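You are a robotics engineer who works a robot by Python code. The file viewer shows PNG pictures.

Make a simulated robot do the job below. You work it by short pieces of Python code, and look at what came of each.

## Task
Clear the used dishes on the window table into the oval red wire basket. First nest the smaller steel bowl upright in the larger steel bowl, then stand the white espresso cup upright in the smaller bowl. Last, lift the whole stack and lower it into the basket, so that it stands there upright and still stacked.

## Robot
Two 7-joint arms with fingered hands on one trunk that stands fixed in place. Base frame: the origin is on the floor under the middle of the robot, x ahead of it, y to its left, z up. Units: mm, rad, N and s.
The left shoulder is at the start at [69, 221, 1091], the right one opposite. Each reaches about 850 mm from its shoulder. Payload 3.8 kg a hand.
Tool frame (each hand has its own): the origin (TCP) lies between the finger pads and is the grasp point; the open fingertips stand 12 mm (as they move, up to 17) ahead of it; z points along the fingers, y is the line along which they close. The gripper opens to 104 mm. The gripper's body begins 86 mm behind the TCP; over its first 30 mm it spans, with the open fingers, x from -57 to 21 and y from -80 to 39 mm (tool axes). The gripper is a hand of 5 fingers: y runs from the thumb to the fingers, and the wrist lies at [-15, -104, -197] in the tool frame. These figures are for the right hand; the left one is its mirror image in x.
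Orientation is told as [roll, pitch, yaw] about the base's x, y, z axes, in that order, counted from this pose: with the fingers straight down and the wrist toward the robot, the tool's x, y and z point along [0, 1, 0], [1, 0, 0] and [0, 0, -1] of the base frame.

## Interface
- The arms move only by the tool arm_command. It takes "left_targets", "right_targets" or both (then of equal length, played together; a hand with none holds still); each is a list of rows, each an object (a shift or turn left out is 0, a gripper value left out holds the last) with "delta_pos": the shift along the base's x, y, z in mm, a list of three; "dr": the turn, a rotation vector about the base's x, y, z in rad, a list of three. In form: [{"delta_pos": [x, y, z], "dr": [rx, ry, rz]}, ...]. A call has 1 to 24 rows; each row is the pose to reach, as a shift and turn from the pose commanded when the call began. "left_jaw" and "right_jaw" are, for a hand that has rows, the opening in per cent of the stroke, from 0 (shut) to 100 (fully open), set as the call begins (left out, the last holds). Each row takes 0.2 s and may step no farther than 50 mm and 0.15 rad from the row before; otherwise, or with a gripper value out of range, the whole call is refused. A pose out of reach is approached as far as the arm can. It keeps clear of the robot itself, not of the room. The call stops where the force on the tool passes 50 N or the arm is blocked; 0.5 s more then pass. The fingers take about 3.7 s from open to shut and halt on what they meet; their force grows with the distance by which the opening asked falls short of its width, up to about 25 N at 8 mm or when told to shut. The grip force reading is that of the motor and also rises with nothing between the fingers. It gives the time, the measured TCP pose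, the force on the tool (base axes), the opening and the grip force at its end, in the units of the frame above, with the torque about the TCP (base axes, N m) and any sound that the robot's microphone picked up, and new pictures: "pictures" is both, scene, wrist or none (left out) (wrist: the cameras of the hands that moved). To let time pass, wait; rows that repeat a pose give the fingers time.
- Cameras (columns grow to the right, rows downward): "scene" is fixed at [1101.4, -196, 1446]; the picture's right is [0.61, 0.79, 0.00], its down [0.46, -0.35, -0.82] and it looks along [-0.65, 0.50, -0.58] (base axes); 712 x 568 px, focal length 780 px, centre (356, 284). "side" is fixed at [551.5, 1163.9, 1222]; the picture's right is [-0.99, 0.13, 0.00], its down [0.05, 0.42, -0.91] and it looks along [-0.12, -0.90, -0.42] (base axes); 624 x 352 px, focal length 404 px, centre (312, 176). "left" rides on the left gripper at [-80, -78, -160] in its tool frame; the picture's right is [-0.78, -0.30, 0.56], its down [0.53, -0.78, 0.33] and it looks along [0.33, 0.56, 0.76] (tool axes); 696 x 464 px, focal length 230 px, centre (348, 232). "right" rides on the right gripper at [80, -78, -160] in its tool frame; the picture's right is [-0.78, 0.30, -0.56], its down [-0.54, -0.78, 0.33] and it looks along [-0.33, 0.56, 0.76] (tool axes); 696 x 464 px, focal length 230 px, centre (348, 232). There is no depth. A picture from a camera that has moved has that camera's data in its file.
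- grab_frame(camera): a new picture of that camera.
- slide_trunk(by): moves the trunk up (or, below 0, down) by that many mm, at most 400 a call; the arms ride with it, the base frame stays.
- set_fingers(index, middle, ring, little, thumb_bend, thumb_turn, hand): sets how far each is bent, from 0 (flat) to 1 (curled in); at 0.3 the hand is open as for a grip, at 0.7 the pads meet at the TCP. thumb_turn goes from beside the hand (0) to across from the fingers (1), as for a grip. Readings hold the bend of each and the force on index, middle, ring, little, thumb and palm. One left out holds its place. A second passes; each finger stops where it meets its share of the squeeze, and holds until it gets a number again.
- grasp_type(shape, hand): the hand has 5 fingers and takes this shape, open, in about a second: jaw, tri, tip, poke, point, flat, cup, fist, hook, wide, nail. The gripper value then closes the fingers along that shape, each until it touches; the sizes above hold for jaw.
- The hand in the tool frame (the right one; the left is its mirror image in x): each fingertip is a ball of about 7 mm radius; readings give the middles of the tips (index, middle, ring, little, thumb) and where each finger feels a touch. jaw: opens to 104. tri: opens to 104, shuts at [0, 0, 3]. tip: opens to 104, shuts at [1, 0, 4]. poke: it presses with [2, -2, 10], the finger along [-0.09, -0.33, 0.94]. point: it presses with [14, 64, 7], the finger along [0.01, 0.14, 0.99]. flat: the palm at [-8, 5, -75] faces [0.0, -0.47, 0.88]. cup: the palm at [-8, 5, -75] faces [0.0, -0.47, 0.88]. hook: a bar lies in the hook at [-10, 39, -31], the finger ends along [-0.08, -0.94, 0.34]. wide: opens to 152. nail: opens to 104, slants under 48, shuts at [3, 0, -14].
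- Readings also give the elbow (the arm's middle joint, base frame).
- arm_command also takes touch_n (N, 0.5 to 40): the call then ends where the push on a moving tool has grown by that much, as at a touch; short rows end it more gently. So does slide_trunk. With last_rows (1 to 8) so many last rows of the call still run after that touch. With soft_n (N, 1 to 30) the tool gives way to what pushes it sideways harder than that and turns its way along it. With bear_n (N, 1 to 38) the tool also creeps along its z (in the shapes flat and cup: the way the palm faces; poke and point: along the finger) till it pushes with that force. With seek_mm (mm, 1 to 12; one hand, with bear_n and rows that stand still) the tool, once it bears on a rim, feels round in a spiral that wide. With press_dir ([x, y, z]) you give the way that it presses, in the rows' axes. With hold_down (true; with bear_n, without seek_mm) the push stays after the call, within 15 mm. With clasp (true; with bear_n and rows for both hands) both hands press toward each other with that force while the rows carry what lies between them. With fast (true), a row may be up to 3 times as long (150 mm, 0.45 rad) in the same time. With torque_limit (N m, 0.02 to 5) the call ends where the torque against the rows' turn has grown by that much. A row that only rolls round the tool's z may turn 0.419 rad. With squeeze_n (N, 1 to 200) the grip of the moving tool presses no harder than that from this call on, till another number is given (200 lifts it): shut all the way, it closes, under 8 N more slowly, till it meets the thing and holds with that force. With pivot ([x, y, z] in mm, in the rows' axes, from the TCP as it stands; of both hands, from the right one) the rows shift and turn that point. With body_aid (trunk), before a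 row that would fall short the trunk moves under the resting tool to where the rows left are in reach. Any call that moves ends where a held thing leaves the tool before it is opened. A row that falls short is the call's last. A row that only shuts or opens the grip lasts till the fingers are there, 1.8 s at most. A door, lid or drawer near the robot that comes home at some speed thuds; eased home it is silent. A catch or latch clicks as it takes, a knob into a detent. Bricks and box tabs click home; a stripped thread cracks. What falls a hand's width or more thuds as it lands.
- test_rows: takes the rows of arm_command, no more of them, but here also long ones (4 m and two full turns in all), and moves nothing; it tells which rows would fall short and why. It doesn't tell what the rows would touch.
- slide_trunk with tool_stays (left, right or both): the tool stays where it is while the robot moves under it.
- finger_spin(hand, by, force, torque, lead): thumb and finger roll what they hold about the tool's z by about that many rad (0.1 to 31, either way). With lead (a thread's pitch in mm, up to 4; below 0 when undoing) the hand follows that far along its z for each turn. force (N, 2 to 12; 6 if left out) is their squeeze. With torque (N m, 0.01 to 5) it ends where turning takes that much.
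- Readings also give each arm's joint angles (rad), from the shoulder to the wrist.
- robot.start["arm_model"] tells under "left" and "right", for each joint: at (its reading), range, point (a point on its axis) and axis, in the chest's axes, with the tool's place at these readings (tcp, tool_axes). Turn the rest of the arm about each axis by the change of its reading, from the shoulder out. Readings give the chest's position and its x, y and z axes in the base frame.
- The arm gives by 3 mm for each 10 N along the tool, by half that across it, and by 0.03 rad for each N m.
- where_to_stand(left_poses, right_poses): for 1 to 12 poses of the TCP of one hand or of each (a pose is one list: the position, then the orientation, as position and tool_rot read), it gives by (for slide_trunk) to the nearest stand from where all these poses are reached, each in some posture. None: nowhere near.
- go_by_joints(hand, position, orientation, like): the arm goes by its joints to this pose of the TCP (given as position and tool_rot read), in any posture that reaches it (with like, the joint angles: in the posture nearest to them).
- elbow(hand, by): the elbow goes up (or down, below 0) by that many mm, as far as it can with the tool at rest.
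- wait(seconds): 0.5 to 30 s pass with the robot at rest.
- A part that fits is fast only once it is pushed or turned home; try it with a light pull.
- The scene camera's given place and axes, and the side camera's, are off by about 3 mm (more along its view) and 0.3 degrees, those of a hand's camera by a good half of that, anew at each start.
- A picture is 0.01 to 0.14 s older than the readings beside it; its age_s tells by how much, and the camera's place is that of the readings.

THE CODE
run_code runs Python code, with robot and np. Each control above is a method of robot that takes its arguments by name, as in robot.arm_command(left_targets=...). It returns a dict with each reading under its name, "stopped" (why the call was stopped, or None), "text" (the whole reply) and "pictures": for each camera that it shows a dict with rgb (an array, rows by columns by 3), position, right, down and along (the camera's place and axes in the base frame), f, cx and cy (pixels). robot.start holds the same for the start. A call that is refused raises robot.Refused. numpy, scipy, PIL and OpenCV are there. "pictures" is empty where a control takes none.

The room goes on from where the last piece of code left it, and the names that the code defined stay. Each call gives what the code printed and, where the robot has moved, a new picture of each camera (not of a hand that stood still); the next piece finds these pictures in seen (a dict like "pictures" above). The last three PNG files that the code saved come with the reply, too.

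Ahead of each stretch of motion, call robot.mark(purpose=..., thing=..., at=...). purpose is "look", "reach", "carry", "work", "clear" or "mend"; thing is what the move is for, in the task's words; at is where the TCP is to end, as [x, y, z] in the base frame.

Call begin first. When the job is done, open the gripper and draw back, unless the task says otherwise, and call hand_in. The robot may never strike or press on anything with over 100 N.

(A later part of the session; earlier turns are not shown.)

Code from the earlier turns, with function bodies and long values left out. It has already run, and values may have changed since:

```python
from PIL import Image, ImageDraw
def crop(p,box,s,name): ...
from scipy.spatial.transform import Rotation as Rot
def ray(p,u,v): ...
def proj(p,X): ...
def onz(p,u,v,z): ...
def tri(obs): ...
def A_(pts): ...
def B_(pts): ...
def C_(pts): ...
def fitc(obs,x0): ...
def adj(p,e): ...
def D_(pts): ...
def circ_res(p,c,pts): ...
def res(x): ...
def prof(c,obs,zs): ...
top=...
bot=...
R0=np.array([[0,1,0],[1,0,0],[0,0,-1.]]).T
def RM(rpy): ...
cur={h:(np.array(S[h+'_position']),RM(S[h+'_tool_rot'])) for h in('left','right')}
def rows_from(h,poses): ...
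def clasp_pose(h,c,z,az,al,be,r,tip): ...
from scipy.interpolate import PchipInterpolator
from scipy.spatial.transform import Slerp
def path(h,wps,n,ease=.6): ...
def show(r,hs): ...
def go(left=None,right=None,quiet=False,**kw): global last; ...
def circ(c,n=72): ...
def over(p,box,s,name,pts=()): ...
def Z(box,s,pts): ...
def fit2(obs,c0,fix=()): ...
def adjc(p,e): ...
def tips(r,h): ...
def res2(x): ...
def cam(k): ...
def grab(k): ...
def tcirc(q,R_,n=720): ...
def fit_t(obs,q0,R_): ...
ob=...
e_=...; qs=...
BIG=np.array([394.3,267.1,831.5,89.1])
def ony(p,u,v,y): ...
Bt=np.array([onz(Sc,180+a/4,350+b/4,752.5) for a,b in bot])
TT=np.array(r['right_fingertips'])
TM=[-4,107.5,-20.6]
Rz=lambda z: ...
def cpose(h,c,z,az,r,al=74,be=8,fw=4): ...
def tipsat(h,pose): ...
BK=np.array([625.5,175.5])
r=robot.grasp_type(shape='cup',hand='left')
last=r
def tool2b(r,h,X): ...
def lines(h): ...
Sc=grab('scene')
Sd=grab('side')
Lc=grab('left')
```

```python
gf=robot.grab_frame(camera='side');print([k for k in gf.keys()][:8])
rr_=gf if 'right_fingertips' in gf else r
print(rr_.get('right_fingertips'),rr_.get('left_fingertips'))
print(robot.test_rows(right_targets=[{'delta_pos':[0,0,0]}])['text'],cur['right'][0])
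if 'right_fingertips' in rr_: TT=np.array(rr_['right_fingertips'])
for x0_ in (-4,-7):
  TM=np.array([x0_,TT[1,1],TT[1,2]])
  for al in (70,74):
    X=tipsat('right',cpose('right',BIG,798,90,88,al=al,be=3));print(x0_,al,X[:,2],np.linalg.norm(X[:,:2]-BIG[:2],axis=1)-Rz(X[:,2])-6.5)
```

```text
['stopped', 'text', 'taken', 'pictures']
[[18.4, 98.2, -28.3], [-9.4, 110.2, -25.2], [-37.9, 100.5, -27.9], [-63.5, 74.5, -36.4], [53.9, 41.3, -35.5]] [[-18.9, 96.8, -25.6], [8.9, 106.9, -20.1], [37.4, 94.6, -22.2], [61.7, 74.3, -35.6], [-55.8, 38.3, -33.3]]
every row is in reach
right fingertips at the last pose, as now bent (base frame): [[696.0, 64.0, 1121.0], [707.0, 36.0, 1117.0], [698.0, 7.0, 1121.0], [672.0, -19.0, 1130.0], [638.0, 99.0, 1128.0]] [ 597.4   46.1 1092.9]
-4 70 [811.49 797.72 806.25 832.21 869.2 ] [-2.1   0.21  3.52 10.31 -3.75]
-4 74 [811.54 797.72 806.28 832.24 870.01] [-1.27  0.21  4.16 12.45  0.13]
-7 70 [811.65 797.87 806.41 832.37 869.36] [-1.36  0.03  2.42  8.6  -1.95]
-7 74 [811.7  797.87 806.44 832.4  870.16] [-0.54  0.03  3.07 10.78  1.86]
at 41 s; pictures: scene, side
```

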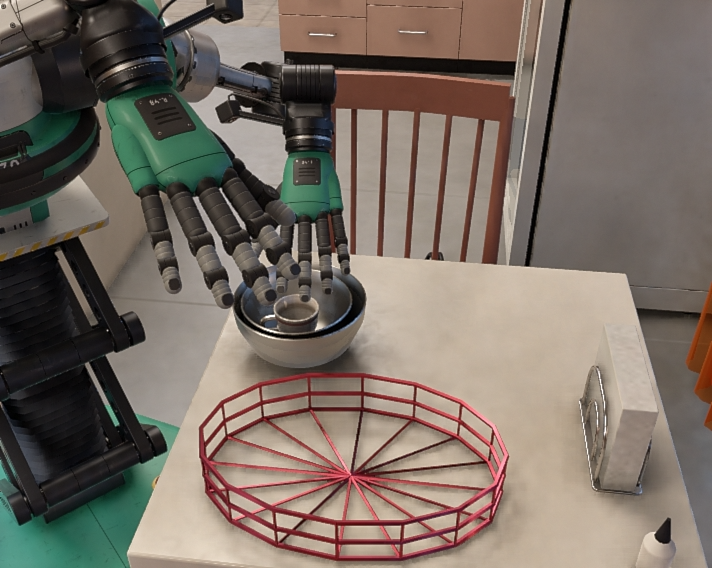

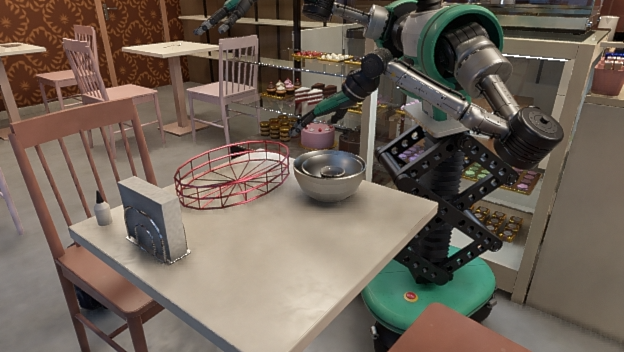

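```python
TM=np.array([-12,TT[1,1],TT[1,2]])
def CP(h,c,z,r,az=90): return cpose(h,c,z,az,r,al=72,be=2,fw=0)
def tmv(h): return R0@(TM*([-1,1,1] if h=='left' else [1,1,1]))
def tpath(h,via,end,n,ease=.45,rot_end=.95):
    p0,r0=cur[h];P=np.array([p0+r0.apply(tmv(h))]+via+[end[0]+end[1].apply(tmv(h))],float)
    s=np.r_[0,np.cumsum(np.linalg.norm(np.diff(P,axis=0),axis=1))];s/=s[-1]
    t=np.arange(1,n+1)/n;u=np.clip(t-ease*np.sin(2*np.pi*t)/(2*np.pi),0,1)
    f=PchipInterpolator(s,P);sl=Slerp([0,1],Rot.concatenate([r0,end[1]]))
    return [(f(a)-sl(min(1,a/rot_end)).apply(tmv(h)),sl(min(1,a/rot_end))) for a in u]
WL=tpath('left',[[435,345,900]],CP('left',BIG,850,110),24,rot_end=1)
WR=tpath('right',[[440,135,925]],CP('right',BIG,850,110),24,rot_end=.95)
for h,W in(('left',WL),('right',WR)):
    Q=[cur[h]]+W
    print(h,max(np.linalg.norm(b[0]-a[0]) for a,b in zip(Q,Q[1:])),max((b[1]*a[1].inv()).magnitude() for a,b in zip(Q,Q[1:])),[int(tipsat(h,w)[:,2].min()) for w in W])
print(min(np.linalg.norm(tipsat('left',a)[:,None]-tipsat('right',b)[None],axis=2).min() for a,b in zip(WL,WR)))
t=robot.test_rows(left_targets=rows_from('left',WL),right_targets=rows_from('right',WR))['text'];print(t)
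rest=[(BIG,798,100),(BIG,798,82),(BIG,885,82),(BK,885,82),(BK,803,82),(BK,805,100),(BK,900,120)]
t2=robot.test_rows(**{h+'_targets':rows_from(h,W[1::2]+[CP(h,*a) for a in rest]) for h,W in(('left',WL),('right',WR))})['text'];print(t2)
if t.startswith('every') and t2.startswith('every'):
    robot.mark(purpose='reach',thing='stack of bowls and cup',at=CP('left',BIG,798,88)[0].tolist())
    r=go(left=WL,right=WR)
```

```text
left 8.330103991999366 0.14259738810651065 [912, 912, 912, 911, 910, 909, 908, 907, 905, 904, 903, 901, 900, 899, 898, 895, 889, 883, 876, 870, 864, 859, 854, 850]
right 19.41173654137319 0.12075549401366109 [1114, 1110, 1106, 1100, 1094, 1086, 1077, 1066, 1053, 1040, 1025, 1009, 993, 976, 960, 944, 929, 916, 902, 890, 878, 868, 859, 850]
146.3281284263236
every row is in reach
left fingertips at the last pose, as now bent (base frame): [[425.0, 373.0, 864.0], [398.0, 370.0, 852.0], [369.0, 369.0, 862.0], [343.0, 375.0, 886.0], [460.0, 362.0, 924.0]]
right fingertips at the last pose, as now bent (base frame): [[425.0, 157.0, 863.0], [397.0, 157.0, 850.0], [368.0, 156.0, 859.0], [341.0, 156.0, 886.0], [458.0, 168.0, 922.0]]
every row is in reach
left fingertips at the last pose, as now bent (base frame): [[656.0, 291.0, 914.0], [629.0, 289.0, 902.0], [600.0, 287.0, 912.0], [574.0, 294.0, 936.0], [691.0, 280.0, 974.0]]
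right fingertips at the last pose, as now bent (base frame): [[656.0, 55.0, 913.0], [628.0, 56.0, 900.0], [599.0, 55.0, 909.0], [572.0, 54.0, 936.0], [689.0, 67.0, 972.0]]
t 46.0 stopped None
   left_position: [403.0, 316.6, 947.9]
   left_tool_rot: [-0.115, 1.25, 1.452]
   left_contact_force: [-0.8, -0.2, 0.0]
   left_torque: [-0.01, -0.01, -0.02]
   left_gripper_width: 59.8
   left_finger_force: 0.0
   left_shape: cup
   left_bend: [0.0, 0.0, 0.0, 0.0, 0.77, 0.25]
   left_finger forces: [0.0, 0.1, 0.0, 0.0, 0.0, 0.0]
   left_fingertips: [[-19.2, 98.4, -27.2], [10.4, 110.1, -23.5], [37.6, 100.9, -27.6], [64.5, 76.2, -38.1], [-54.0, 40.1, -34.6]]
   left_joint angles: [-0.087, 1.251, 0.545, 1.927, 1.95, -1.703, 1.878]
   left_elbow: [69.3, 500.5, 1009.9]
   right_position: [402.2, 214.4, 948.4]
   right_tool_rot: [0.104, 1.254, -1.474]
   right_contact_force: [-0.4, -0.7, -0.2]
   right_torque: [0.01, -0.04, 0.05]
   right_gripper_width: 59.9
   right_finger_force: 0.0
   right_shape: cup
   right_bend: [0.0, 0.0, 0.0, 0.0, 0.74, 0.24]
   right_finger forces: [0.1, 0.0, 0.0, 0.0, 0.0, 0.0]
   right_fingertips: [[18.4, 98.2, -28.3], [-9.4, 110.2, -25.2], [-37.9, 100.5, -27.9], [-63.5, 74.5, -36.4], [53.9, 41.3, -35.5]]
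   right_joint angles: [1.614, 0.246, -1.382, 1.852, -1.717, 1.147, 0.005]
   right_elbow: [354.8, -264.7, 1050.4]
   left joints allow a turn about the tool's z of: [3.665, -1.396]
   right joints allow a turn about the tool's z of: [5.76, -1.222]
   chest position: [28.6, 0.2, 1100.8]
at 46 s; pictures: scene, right, left, side
```

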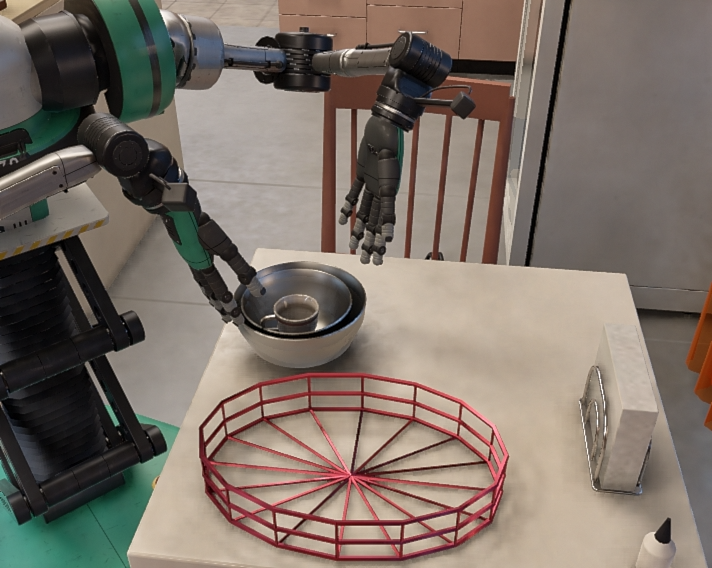

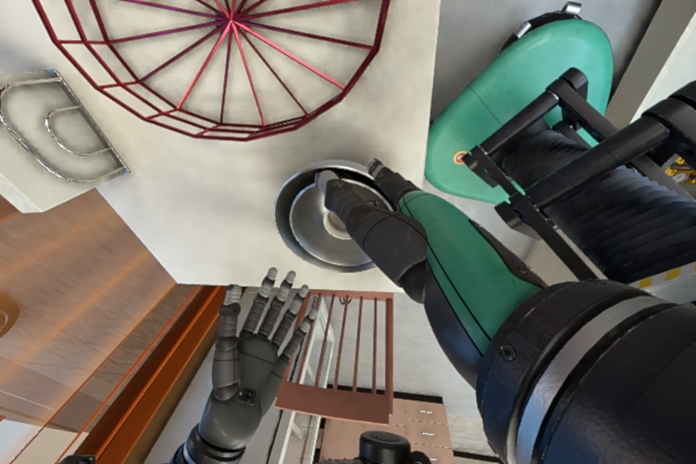

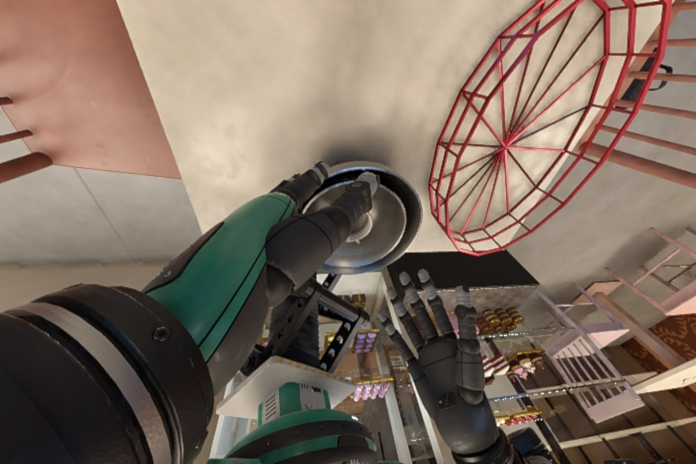

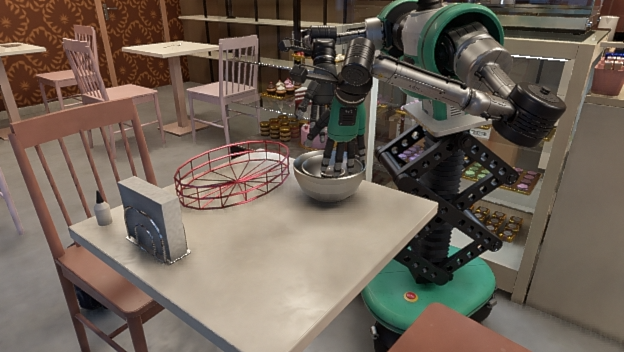

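```python
r=go(left=path('left',[CP('left',BIG,822,102),CP('left',BIG,798,92)],7),right=path('right',[CP('right',BIG,822,102),CP('right',BIG,798,91)],7),quiet=True)
def rep(r,c=None):
    print('t',r['t'],r['stopped'])
    for h in('left','right'):
        X=tips(r,h);print(h,r[h+'_position'],r[h+'_tool_rot'],'F',r[h+'_contact_force'],r.get(h+'_mean force'),'ff',r[h+'_finger forces'],'\n   mid',X[1],'z',X[:4,2],'q',r[h+'_joint angles'])
        if c is not None: print('   gap',np.linalg.norm(X[:4,:2]-c[:2],axis=1)-Rz(X[:4,2])-6.5)
    print([l for l in r['text'].split('\n') if not l.startswith(('left_','right_','chest a','t:','trunk','left joints','right joints'))])
rep(r,BIG)
Sc=grab('scene');Rc=grab('right');Lc=grab('left')
over(Sc,(190,200,420,390),5,'a.png',[circ(BIG,36)])
over(Rc,(230,130,420,340),5,'b.png',[circ(BIG,36)])
over(Lc,(280,130,470,340),5,'c.png',[circ(BIG,36)])
```

```text
t 47.9 None
left [403.6, 300.7, 894.8] [-0.123, 1.254, 1.454] F [0.5, -0.5, 0.8] None ff [0.0, 0.0, 0.0, 0.0, 0.0, 0.0] 
   mid [396.92 357.11 797.05] z [810.44 797.05 806.02 831.71] q [-0.168, 1.216, 0.483, 1.972, 1.88, -1.581, 1.845]
   gap [ 4.02  2.33  4.24 11.71]
right [401.9, 233.1, 896.1] [0.101, 1.253, -1.475] F [-0.8, 0.0, -0.4] None ff [0.0, 0.1, 0.1, 0.1, 0.0, 0.0] 
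   mid [395.55 174.87 798.96] z [812.19 798.96 808.11 834.65] q [1.55, 0.195, -1.463, 1.791, -1.81, 1.07, -0.002]
   gap [ 4.07  3.95  5.09 10.87]
['chest position: [29.6, 0.2, 1097.7]']
at 48 s; pictures: scene, right, left, side, a.png, b.png, c.png
```

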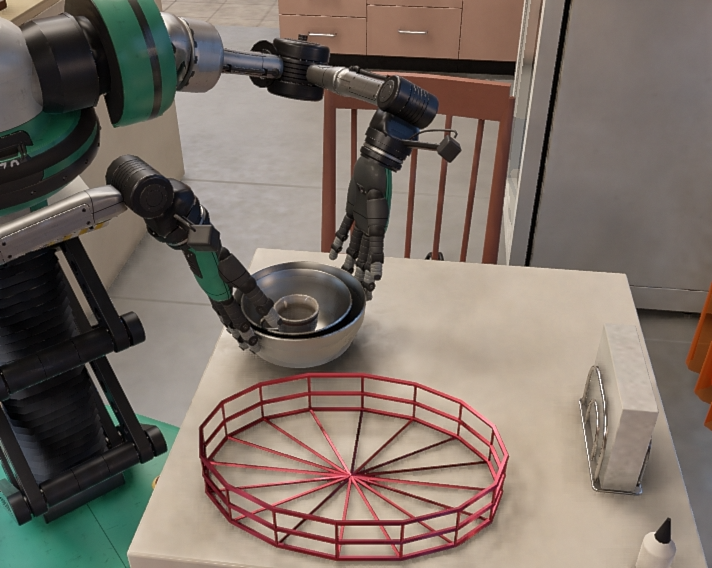

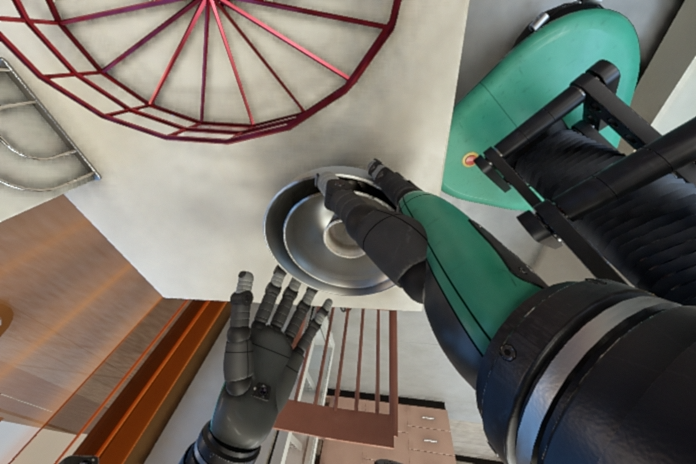

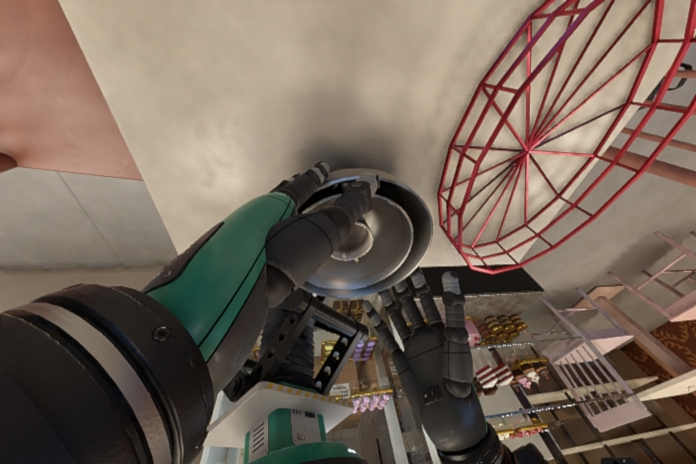

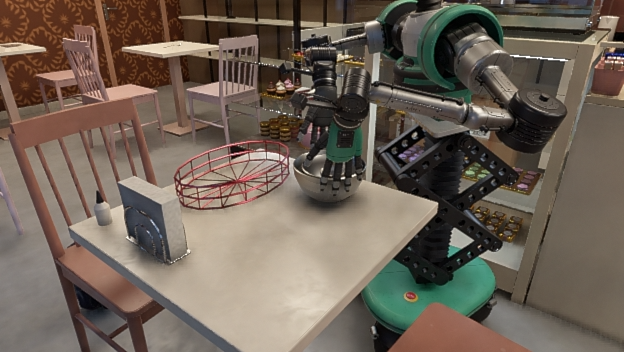

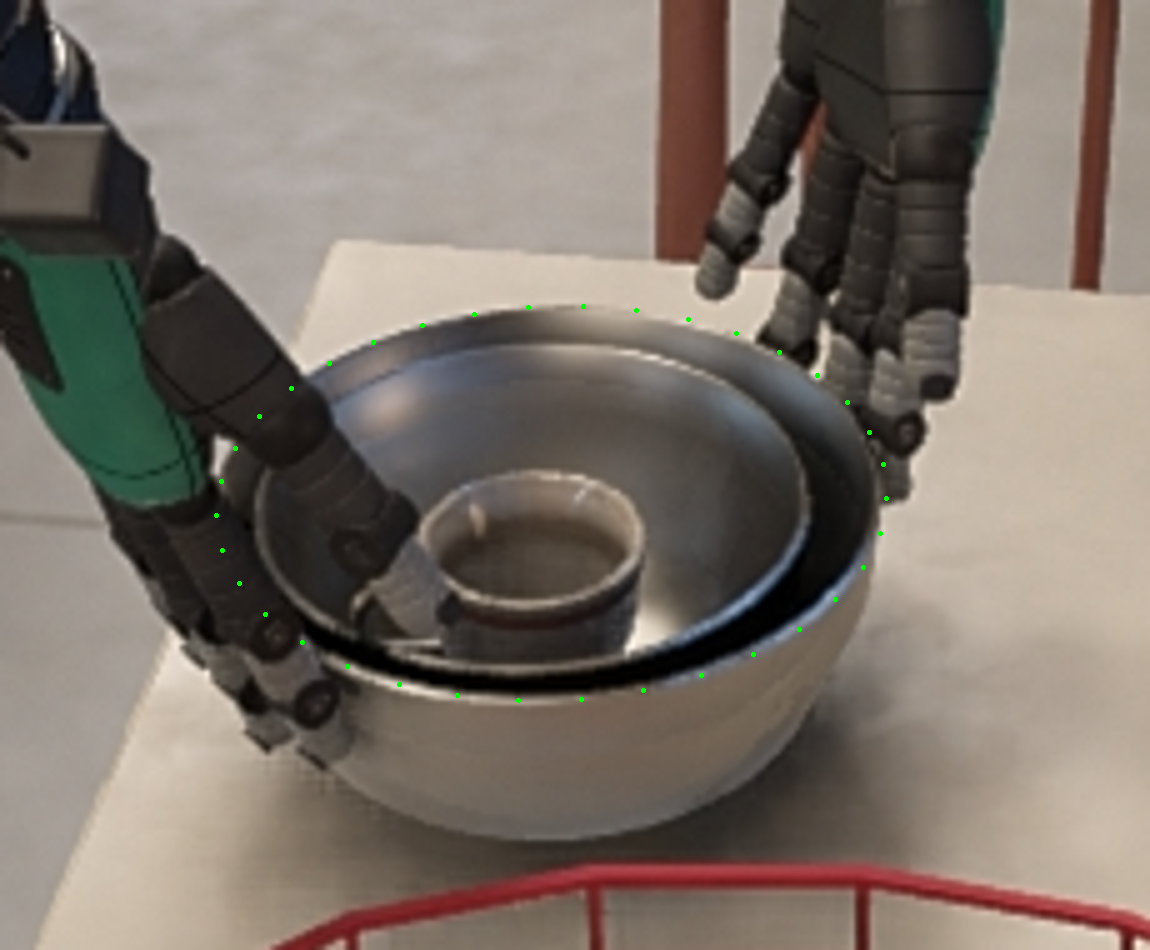

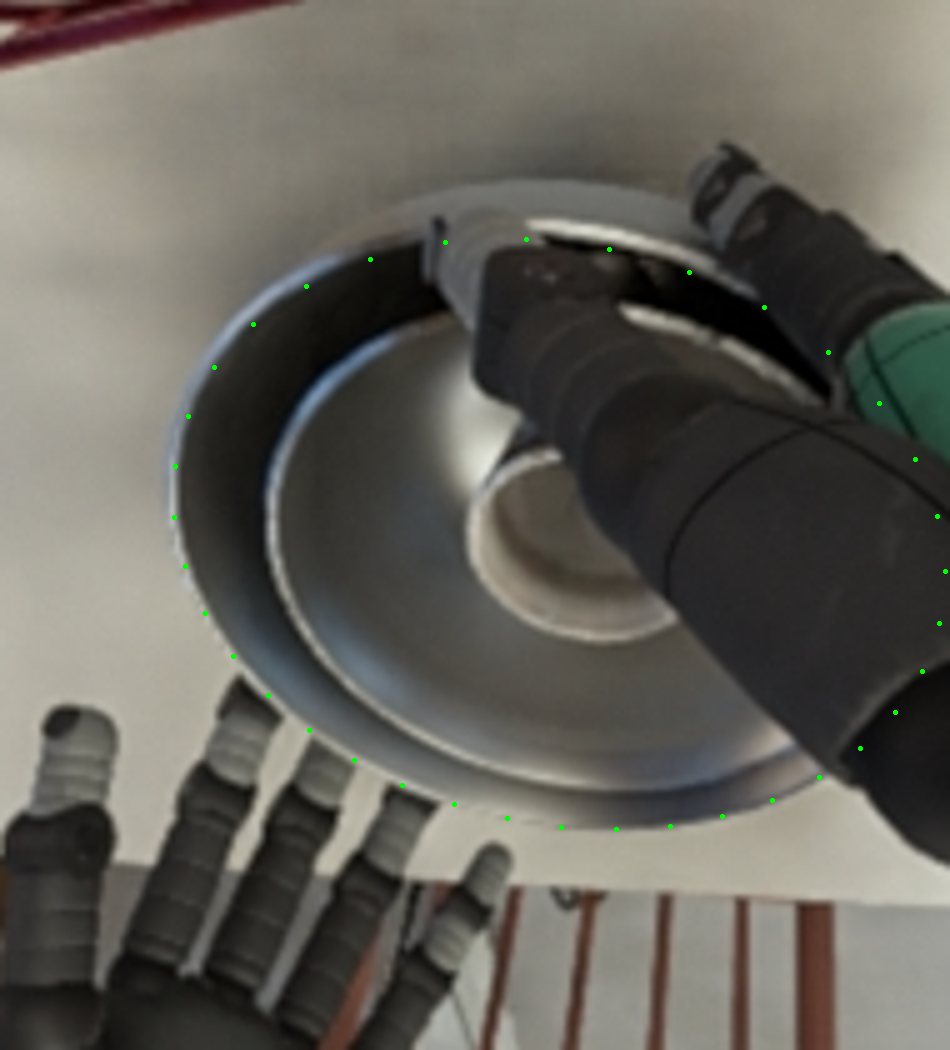

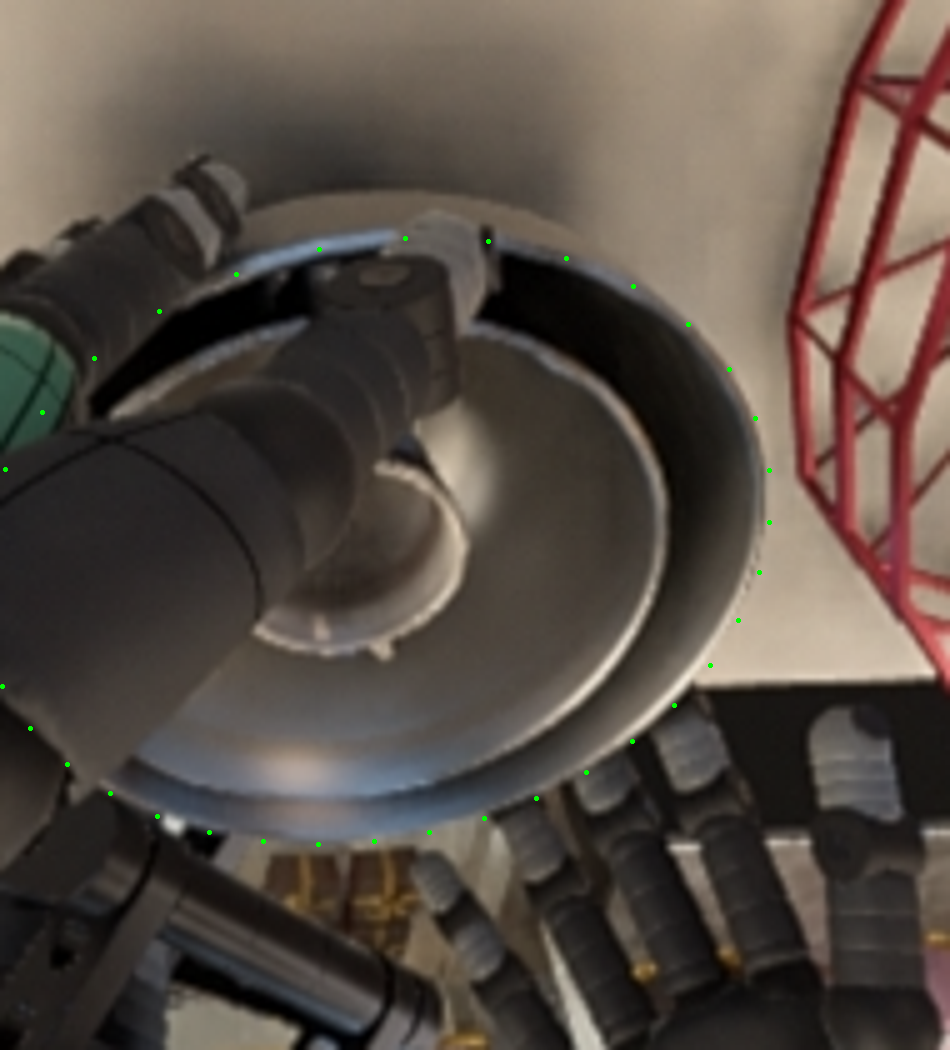

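```python
piv=(np.array([BIG[0],BIG[1],803])-np.array(last['right_position'])).tolist()
def carry(ds,**kw):
    global last
    rows=[{'delta_pos':[float(a) for a in d]} for d in ds]
    r=robot.arm_command(left_targets=rows,right_targets=rows,**kw);last=r
    for h in('left','right'): cur[h]=(np.array(r[h+'_position']),RM(r[h+'_tool_rot']))
    return r
r=carry([[0,0,0]]*7,clasp=True,bear_n=8,pivot=piv)
rep(r,BIG);print(r.get('left_touch'),r.get('right_touch'),r['left_fingertips'],r['right_fingertips'],sep='\n')
Sc=grab('scene');Sd=grab('side')
over(Sc,(190,200,420,390),5,'a.png',[circ(BIG,36)])
over(Sd,(260,110,390,215),8,'b.png',[circ(BIG,36)])
```

```text
t 49.8 None
left [403.3, 293.6, 895.7] [-0.12, 1.232, 1.458] F [0.5, 8.7, -1.6] [0.18, 3.83, -0.43] ff [2.3, 4.9, 1.7, 0.0, 0.1, 0.0] 
   mid [397.31 355.52 799.24] z [812.47 799.24 808.58 833.84] q [-0.162, 1.23, 0.471, 2.0, 1.866, -1.564, 1.874]
   gap [1.08 0.11 0.11 6.84]
right [402.6, 240.0, 894.6] [0.091, 1.23, -1.481] F [-1.0, -10.3, -1.7] [-0.27, -4.6, -0.53] ff [0.1, 5.6, 3.5, 0.0, 0.0, 0.0] 
   mid [396.67 179.34 798.06] z [812.03 798.06 808.11 834.57] q [1.559, 0.161, -1.466, 1.759, -1.805, 1.089, 0.0]
   gap [-0.43 -0.26 -0.36  5.92]
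['chest position: [29.8, 0.5, 1097.6]']
[[-19.2, 97.4, -24.9], [9.5, 104.0, -26.1], [35.5, 98.4, -24.1], None, None]
[None, [-8.8, 102.2, -25.7], [-37.3, 97.9, -21.7], None, None]
[[-19.8, 99.4, -29.5], [9.8, 111.2, -26.7], [38.4, 100.9, -29.0], [64.5, 76.2, -38.1], [-54.0, 40.1, -34.6]]
[[18.4, 98.2, -28.3], [-9.1, 111.0, -25.1], [-38.5, 100.1, -27.1], [-63.5, 74.5, -36.4], [53.9, 41.3, -35.5]]
at 50 s; pictures: scene, right, left, side, a.png, b.png
```

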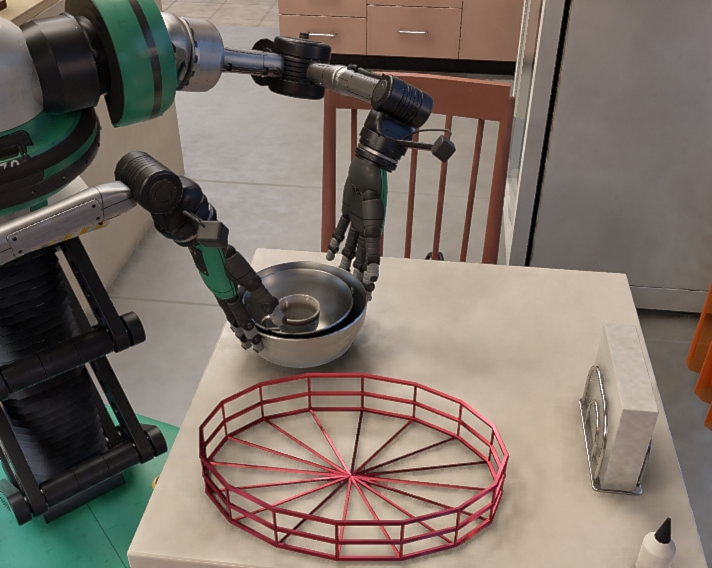

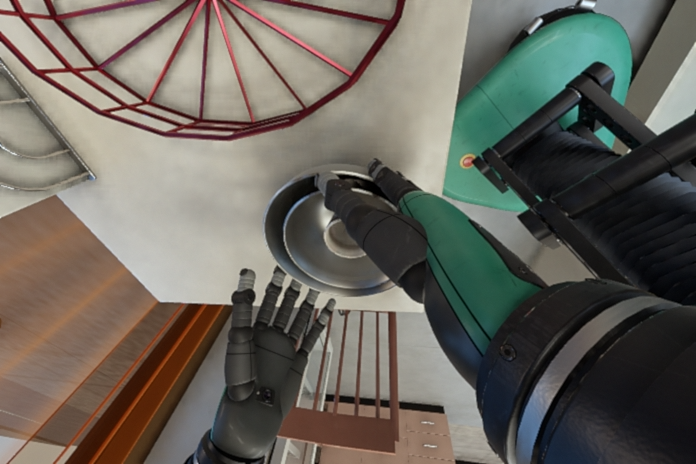

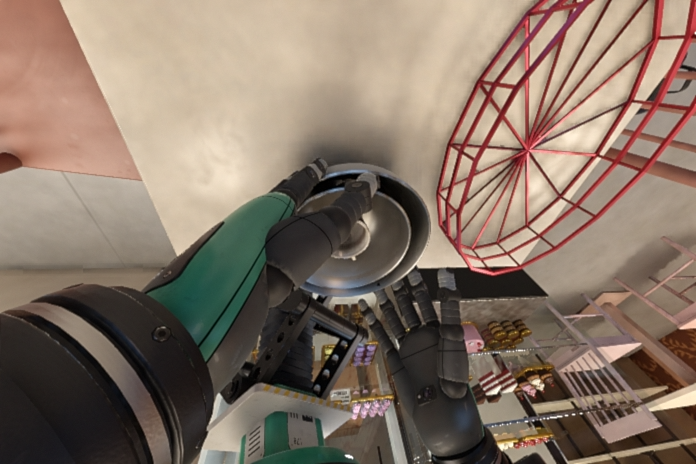

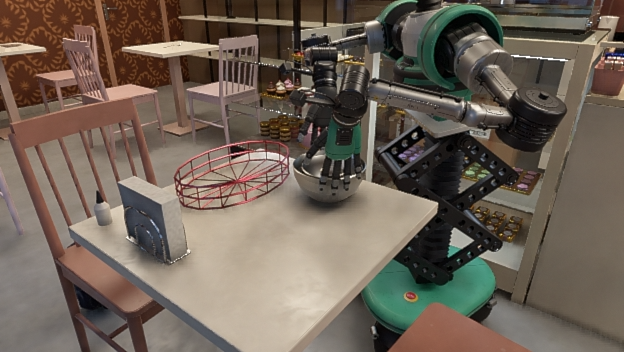

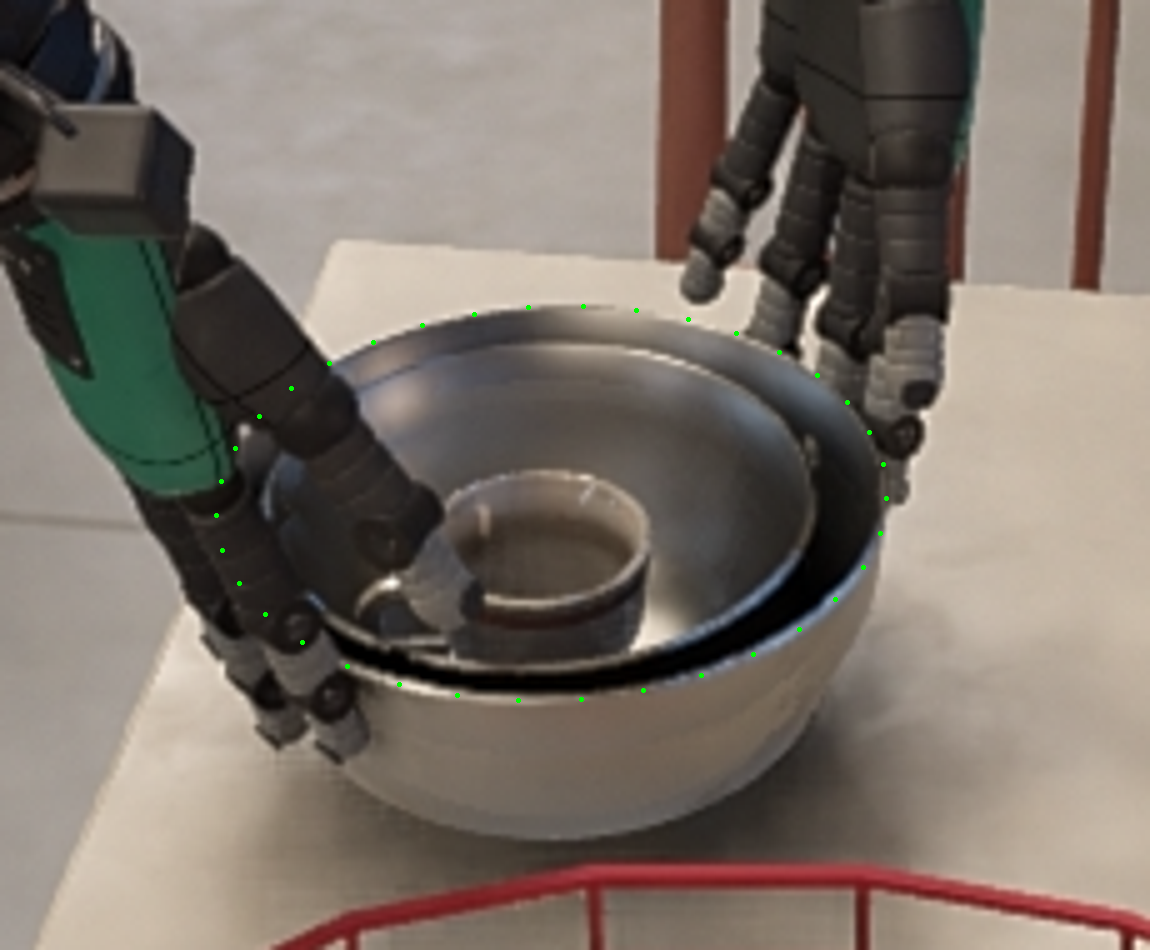

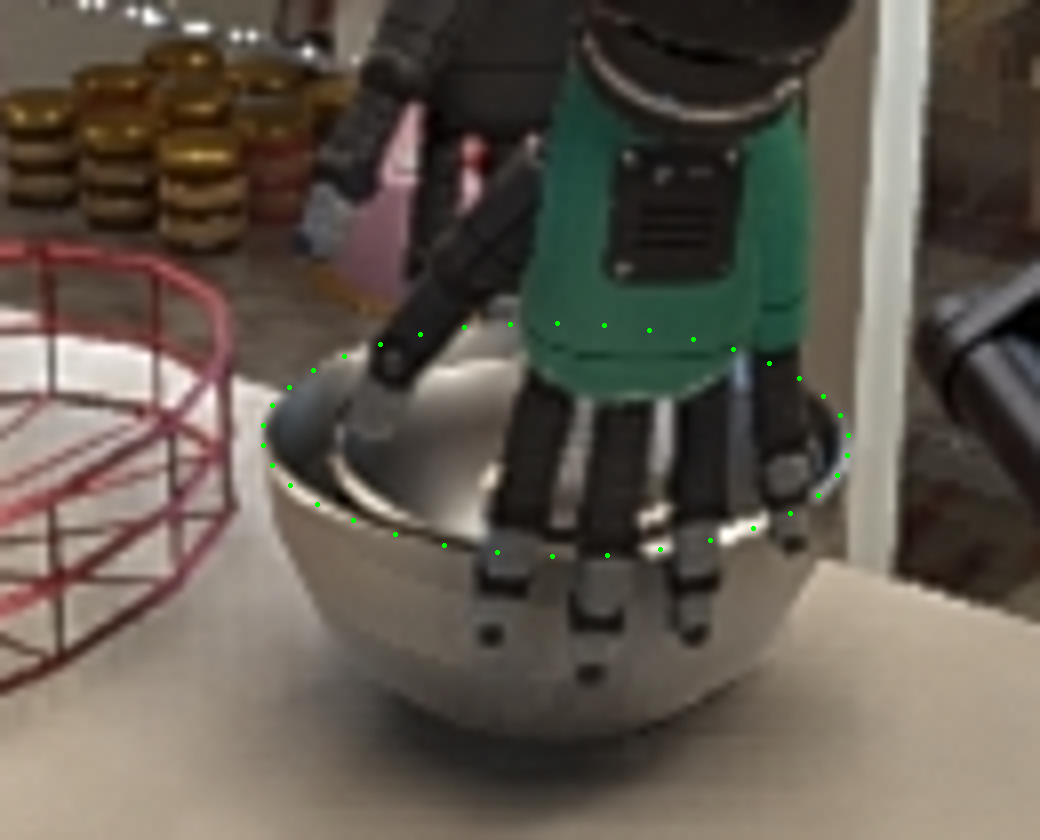

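```python
r_pick=last;Lp=grab('left');Rp=grab('right')
def mid(r): return (tips(r,'left')[1]+tips(r,'right')[1])/2
def ease(n,k=.8):
    t=np.arange(1,n+1)/n;return t-k*np.sin(2*np.pi*t)/(2*np.pi)
piv=(np.array([BIG[0],BIG[1],803])-np.array(last['right_position'])).tolist()
robot.mark(purpose='carry',thing='stack of bowls and cup',at=(np.array(last['right_position'])+np.r_[BK-BIG[:2],5]).tolist())
r=carry([[0,0,22*u] for u in ease(6)],clasp=True,bear_n=9,pivot=piv)
rep(r);d=mid(r)-mid(r_pick);print(d)
Bn=BIG+np.r_[d,0]
Sc=grab('scene');Sd=grab('side');Rc=grab('right')
over(Sc,(190,190,420,380),5,'a.png',[circ(Bn,36)])
over(Sd,(260,105,390,210),8,'b.png',[circ(Bn,36)])
Image.fromarray(np.hstack([Rp['rgb'][140:330,240:420],Rc['rgb'][140:330,240:420]])).resize((1440,760),Image.BICUBIC).save('c.png')
```

```text
t 51.6 None
left [404.3, 292.7, 916.7] [-0.122, 1.228, 1.454] F [1.0, 9.4, -2.1] None ff [4.1, 5.7, 0.1, 0.1, 0.0, 0.1] 
   mid [399.21 352.34 821.15] z [835.03 821.15 829.04 855.01] q [-0.138, 1.248, 0.504, 2.005, 1.897, -1.6, 1.908]
right [403.1, 240.4, 914.1] [0.091, 1.229, -1.486] F [-1.0, -9.7, -3.8] None ff [0.1, 8.1, 1.4, 0.1, 0.0, 0.1] 
   mid [395.55 180.27 818.65] z [831.59 818.65 827.46 854.09] q [1.59, 0.155, -1.435, 1.761, -1.773, 1.124, 0.007]
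['chest position: [29.9, 0.5, 1097.6]']
[ 0.39 -1.13 21.25]
at 52 s; pictures: scene, right, left, side, a.png, b.png, c.png
```

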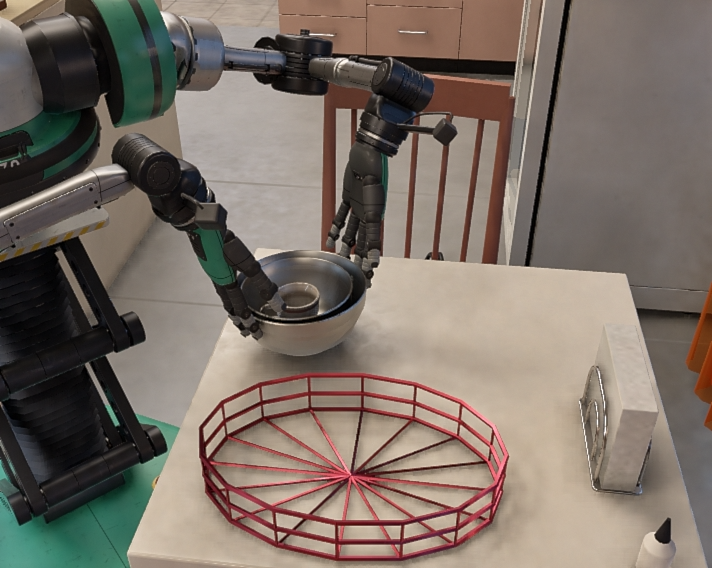

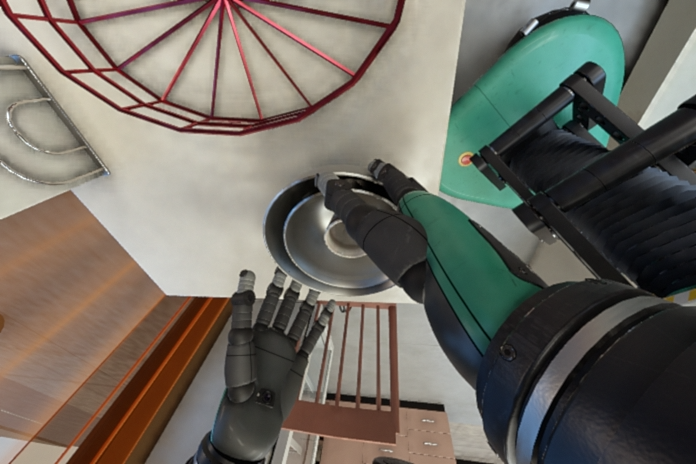

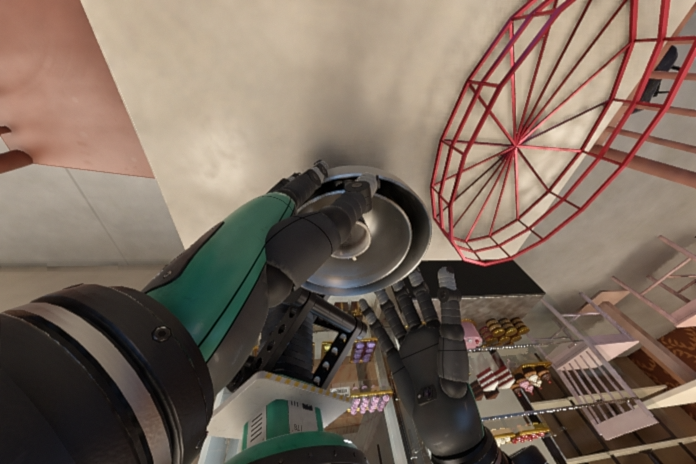

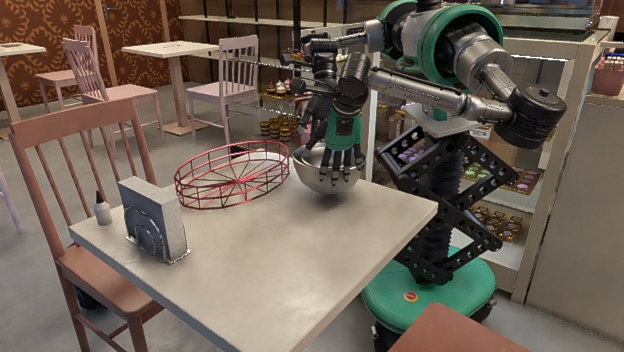

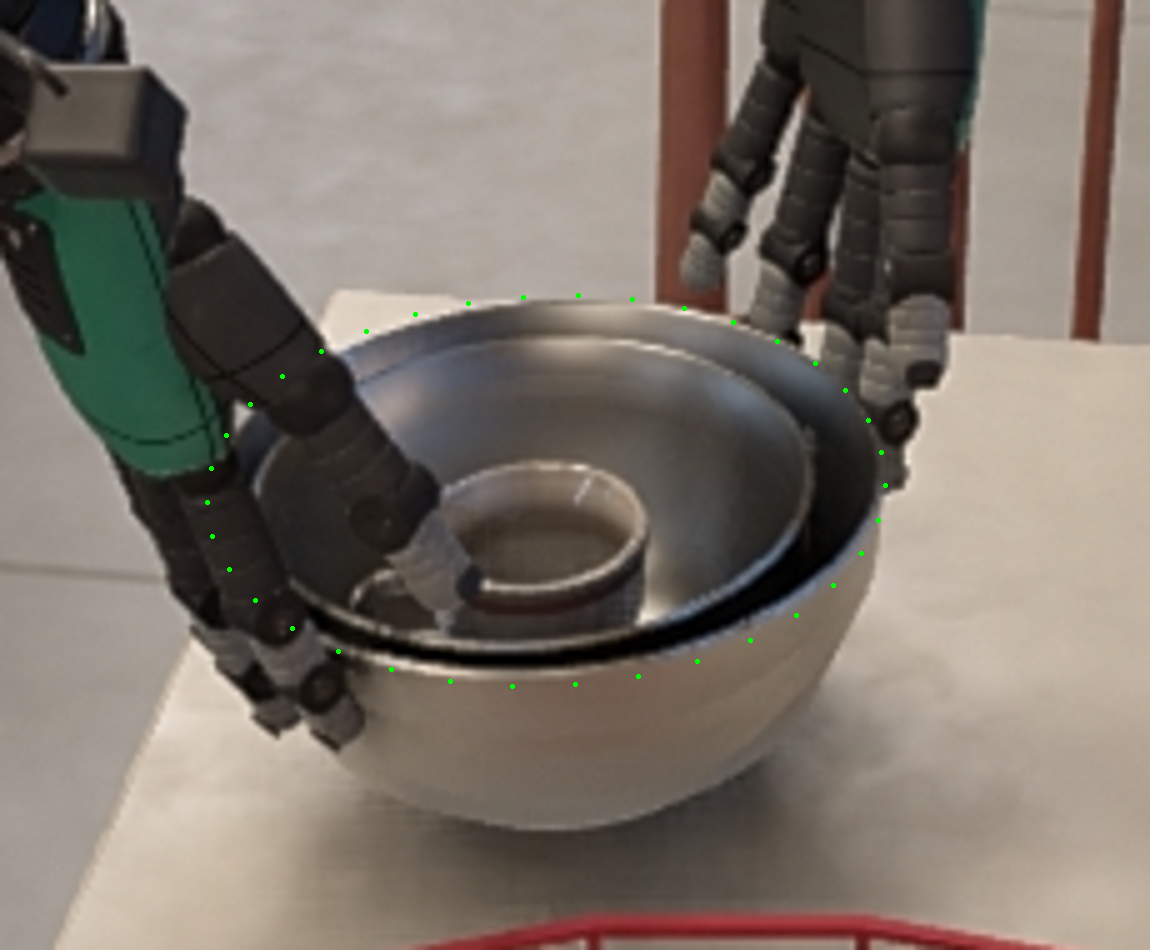

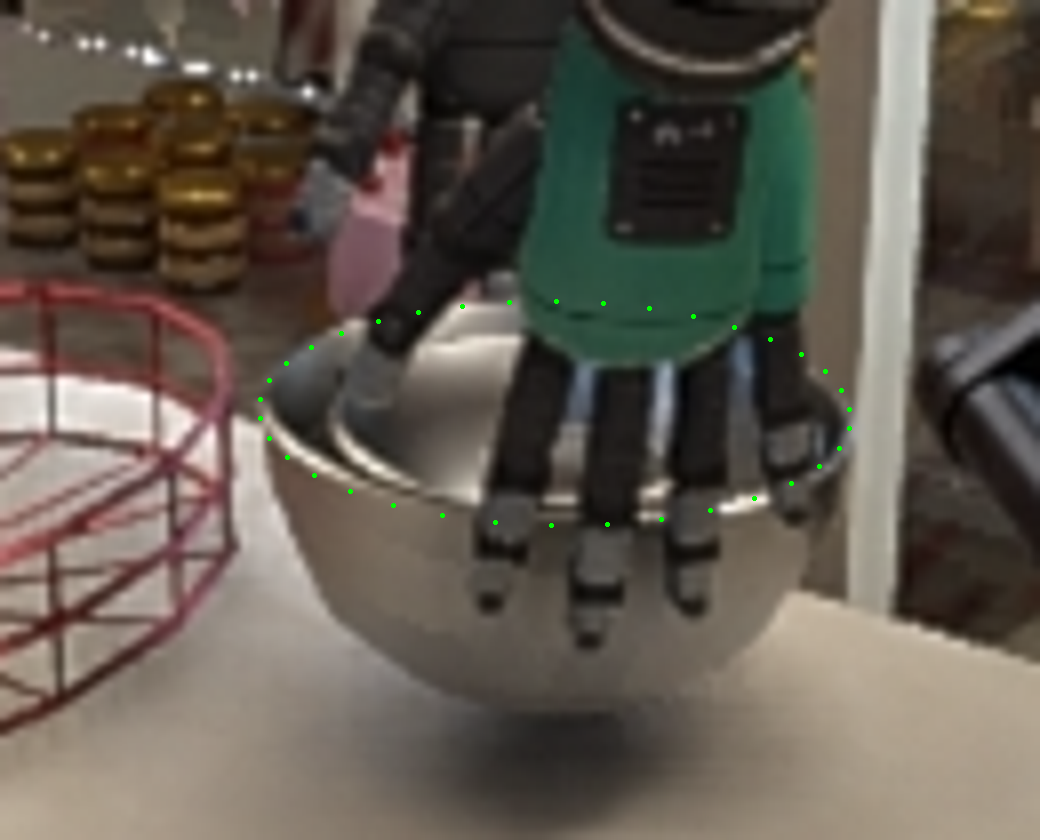

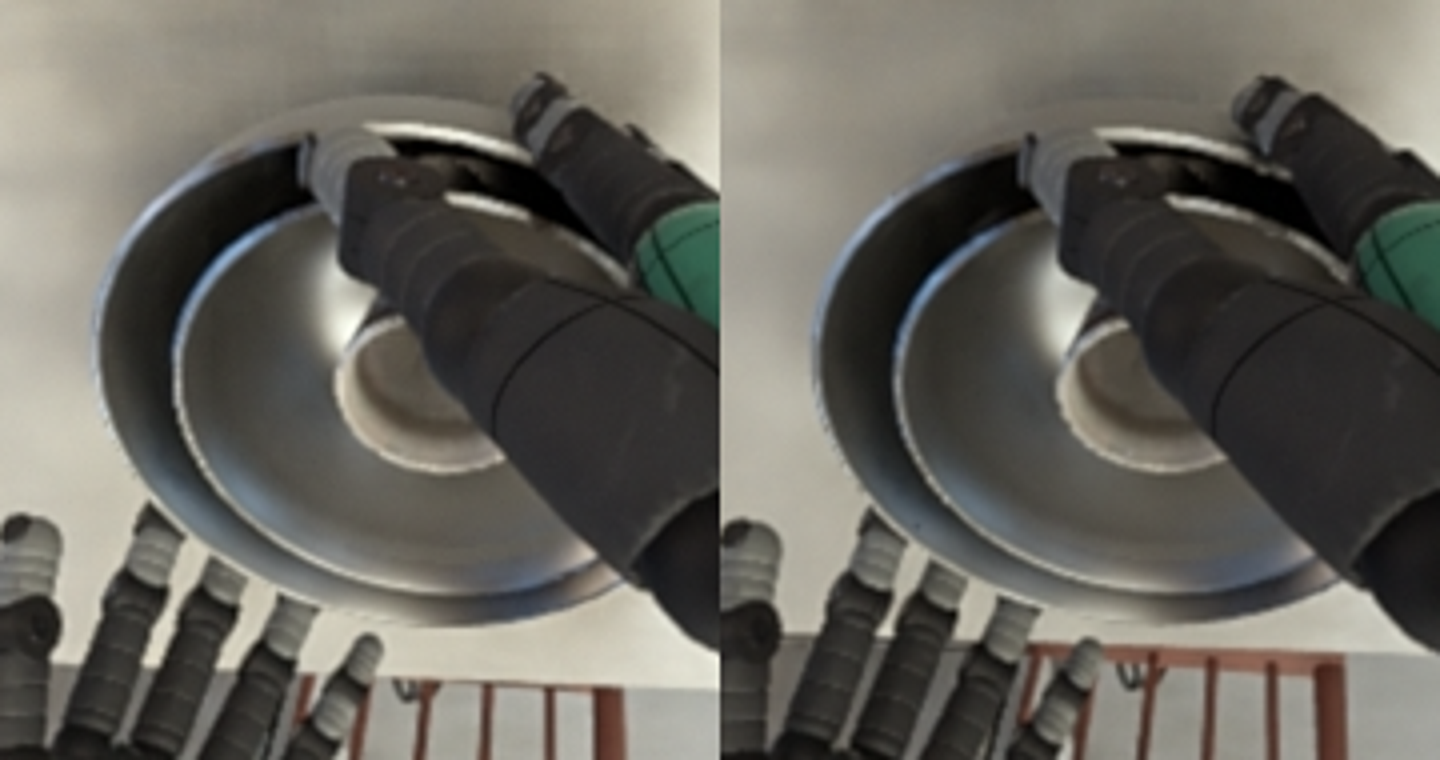

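```python
D=BK-Bn[:2];print(D)
Pw=np.array([[0,0,0],[.01*D[0],.01*D[1],35],[.2*D[0],.2*D[1],68],[.8*D[0],.8*D[1],68],[D[0],D[1],50]])
s_=np.r_[0,np.cumsum(np.linalg.norm(np.diff(Pw,axis=0),axis=1))];f_=PchipInterpolator(s_/s_[-1],Pw)
ds=[f_(min(u,1)) for u in ease(24)]
rows=[{'delta_pos':d_.tolist()} for d_ in ds[1::2]]+[{'delta_pos':[D[0],D[1],-20]}]
t=robot.test_rows(left_targets=rows,right_targets=rows)['text'];print(t.split('\n')[0])
if t.startswith('every'):
    r=carry(ds,clasp=True,bear_n=10,pivot=piv)
    rep(r);d=mid(r)-mid(r_pick);print(d)
    Bn=BIG+np.r_[d,0];print(Bn)
    Sc=grab('scene');Sd=grab('side');Rc=grab('right');Lc=grab('left')
    over(Sc,(180,280,530,568),3,'a.png',[circ(Bn,36),Bt])
    over(Sd,(160,80,310,220),7,'b.png',[circ(Bn,36),Bt])
    over(Rc,(200,110,450,330),4,'c.png',[circ(Bn,36),Bt])
```

```text
[230.81 -90.47]
every row is in reach
t 56.9 None
left [634.1, 202.8, 964.4] [-0.116, 1.232, 1.459] F [0.4, 8.6, -2.3] None ff [1.5, 5.3, 2.0, 0.0, 0.0, 0.1] 
   mid [628.54 263.74 868.15] z [880.83 868.15 877.26 902.63] q [-0.846, 2.473, 0.707, 1.094, 2.787, -1.248, 1.557]
right [635.7, 149.3, 965.0] [0.097, 1.232, -1.48] F [0.7, -9.9, -2.4] None ff [0.0, 8.6, 0.4, 0.0, 0.0, 0.1] 
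   mid [629.78  89.   867.75] z [882.12 867.75 877.18 904.69] q [1.691, 0.045, -1.225, 0.857, -1.463, 1.332, -0.822]
['chest position: [31.2, 0.0, 1098.1]']
[232.17 -91.06  69.3 ]
[626.47 176.04 900.8   89.1 ]
at 57 s; pictures: scene, right, left, side, a.png, b.png, c.png
```

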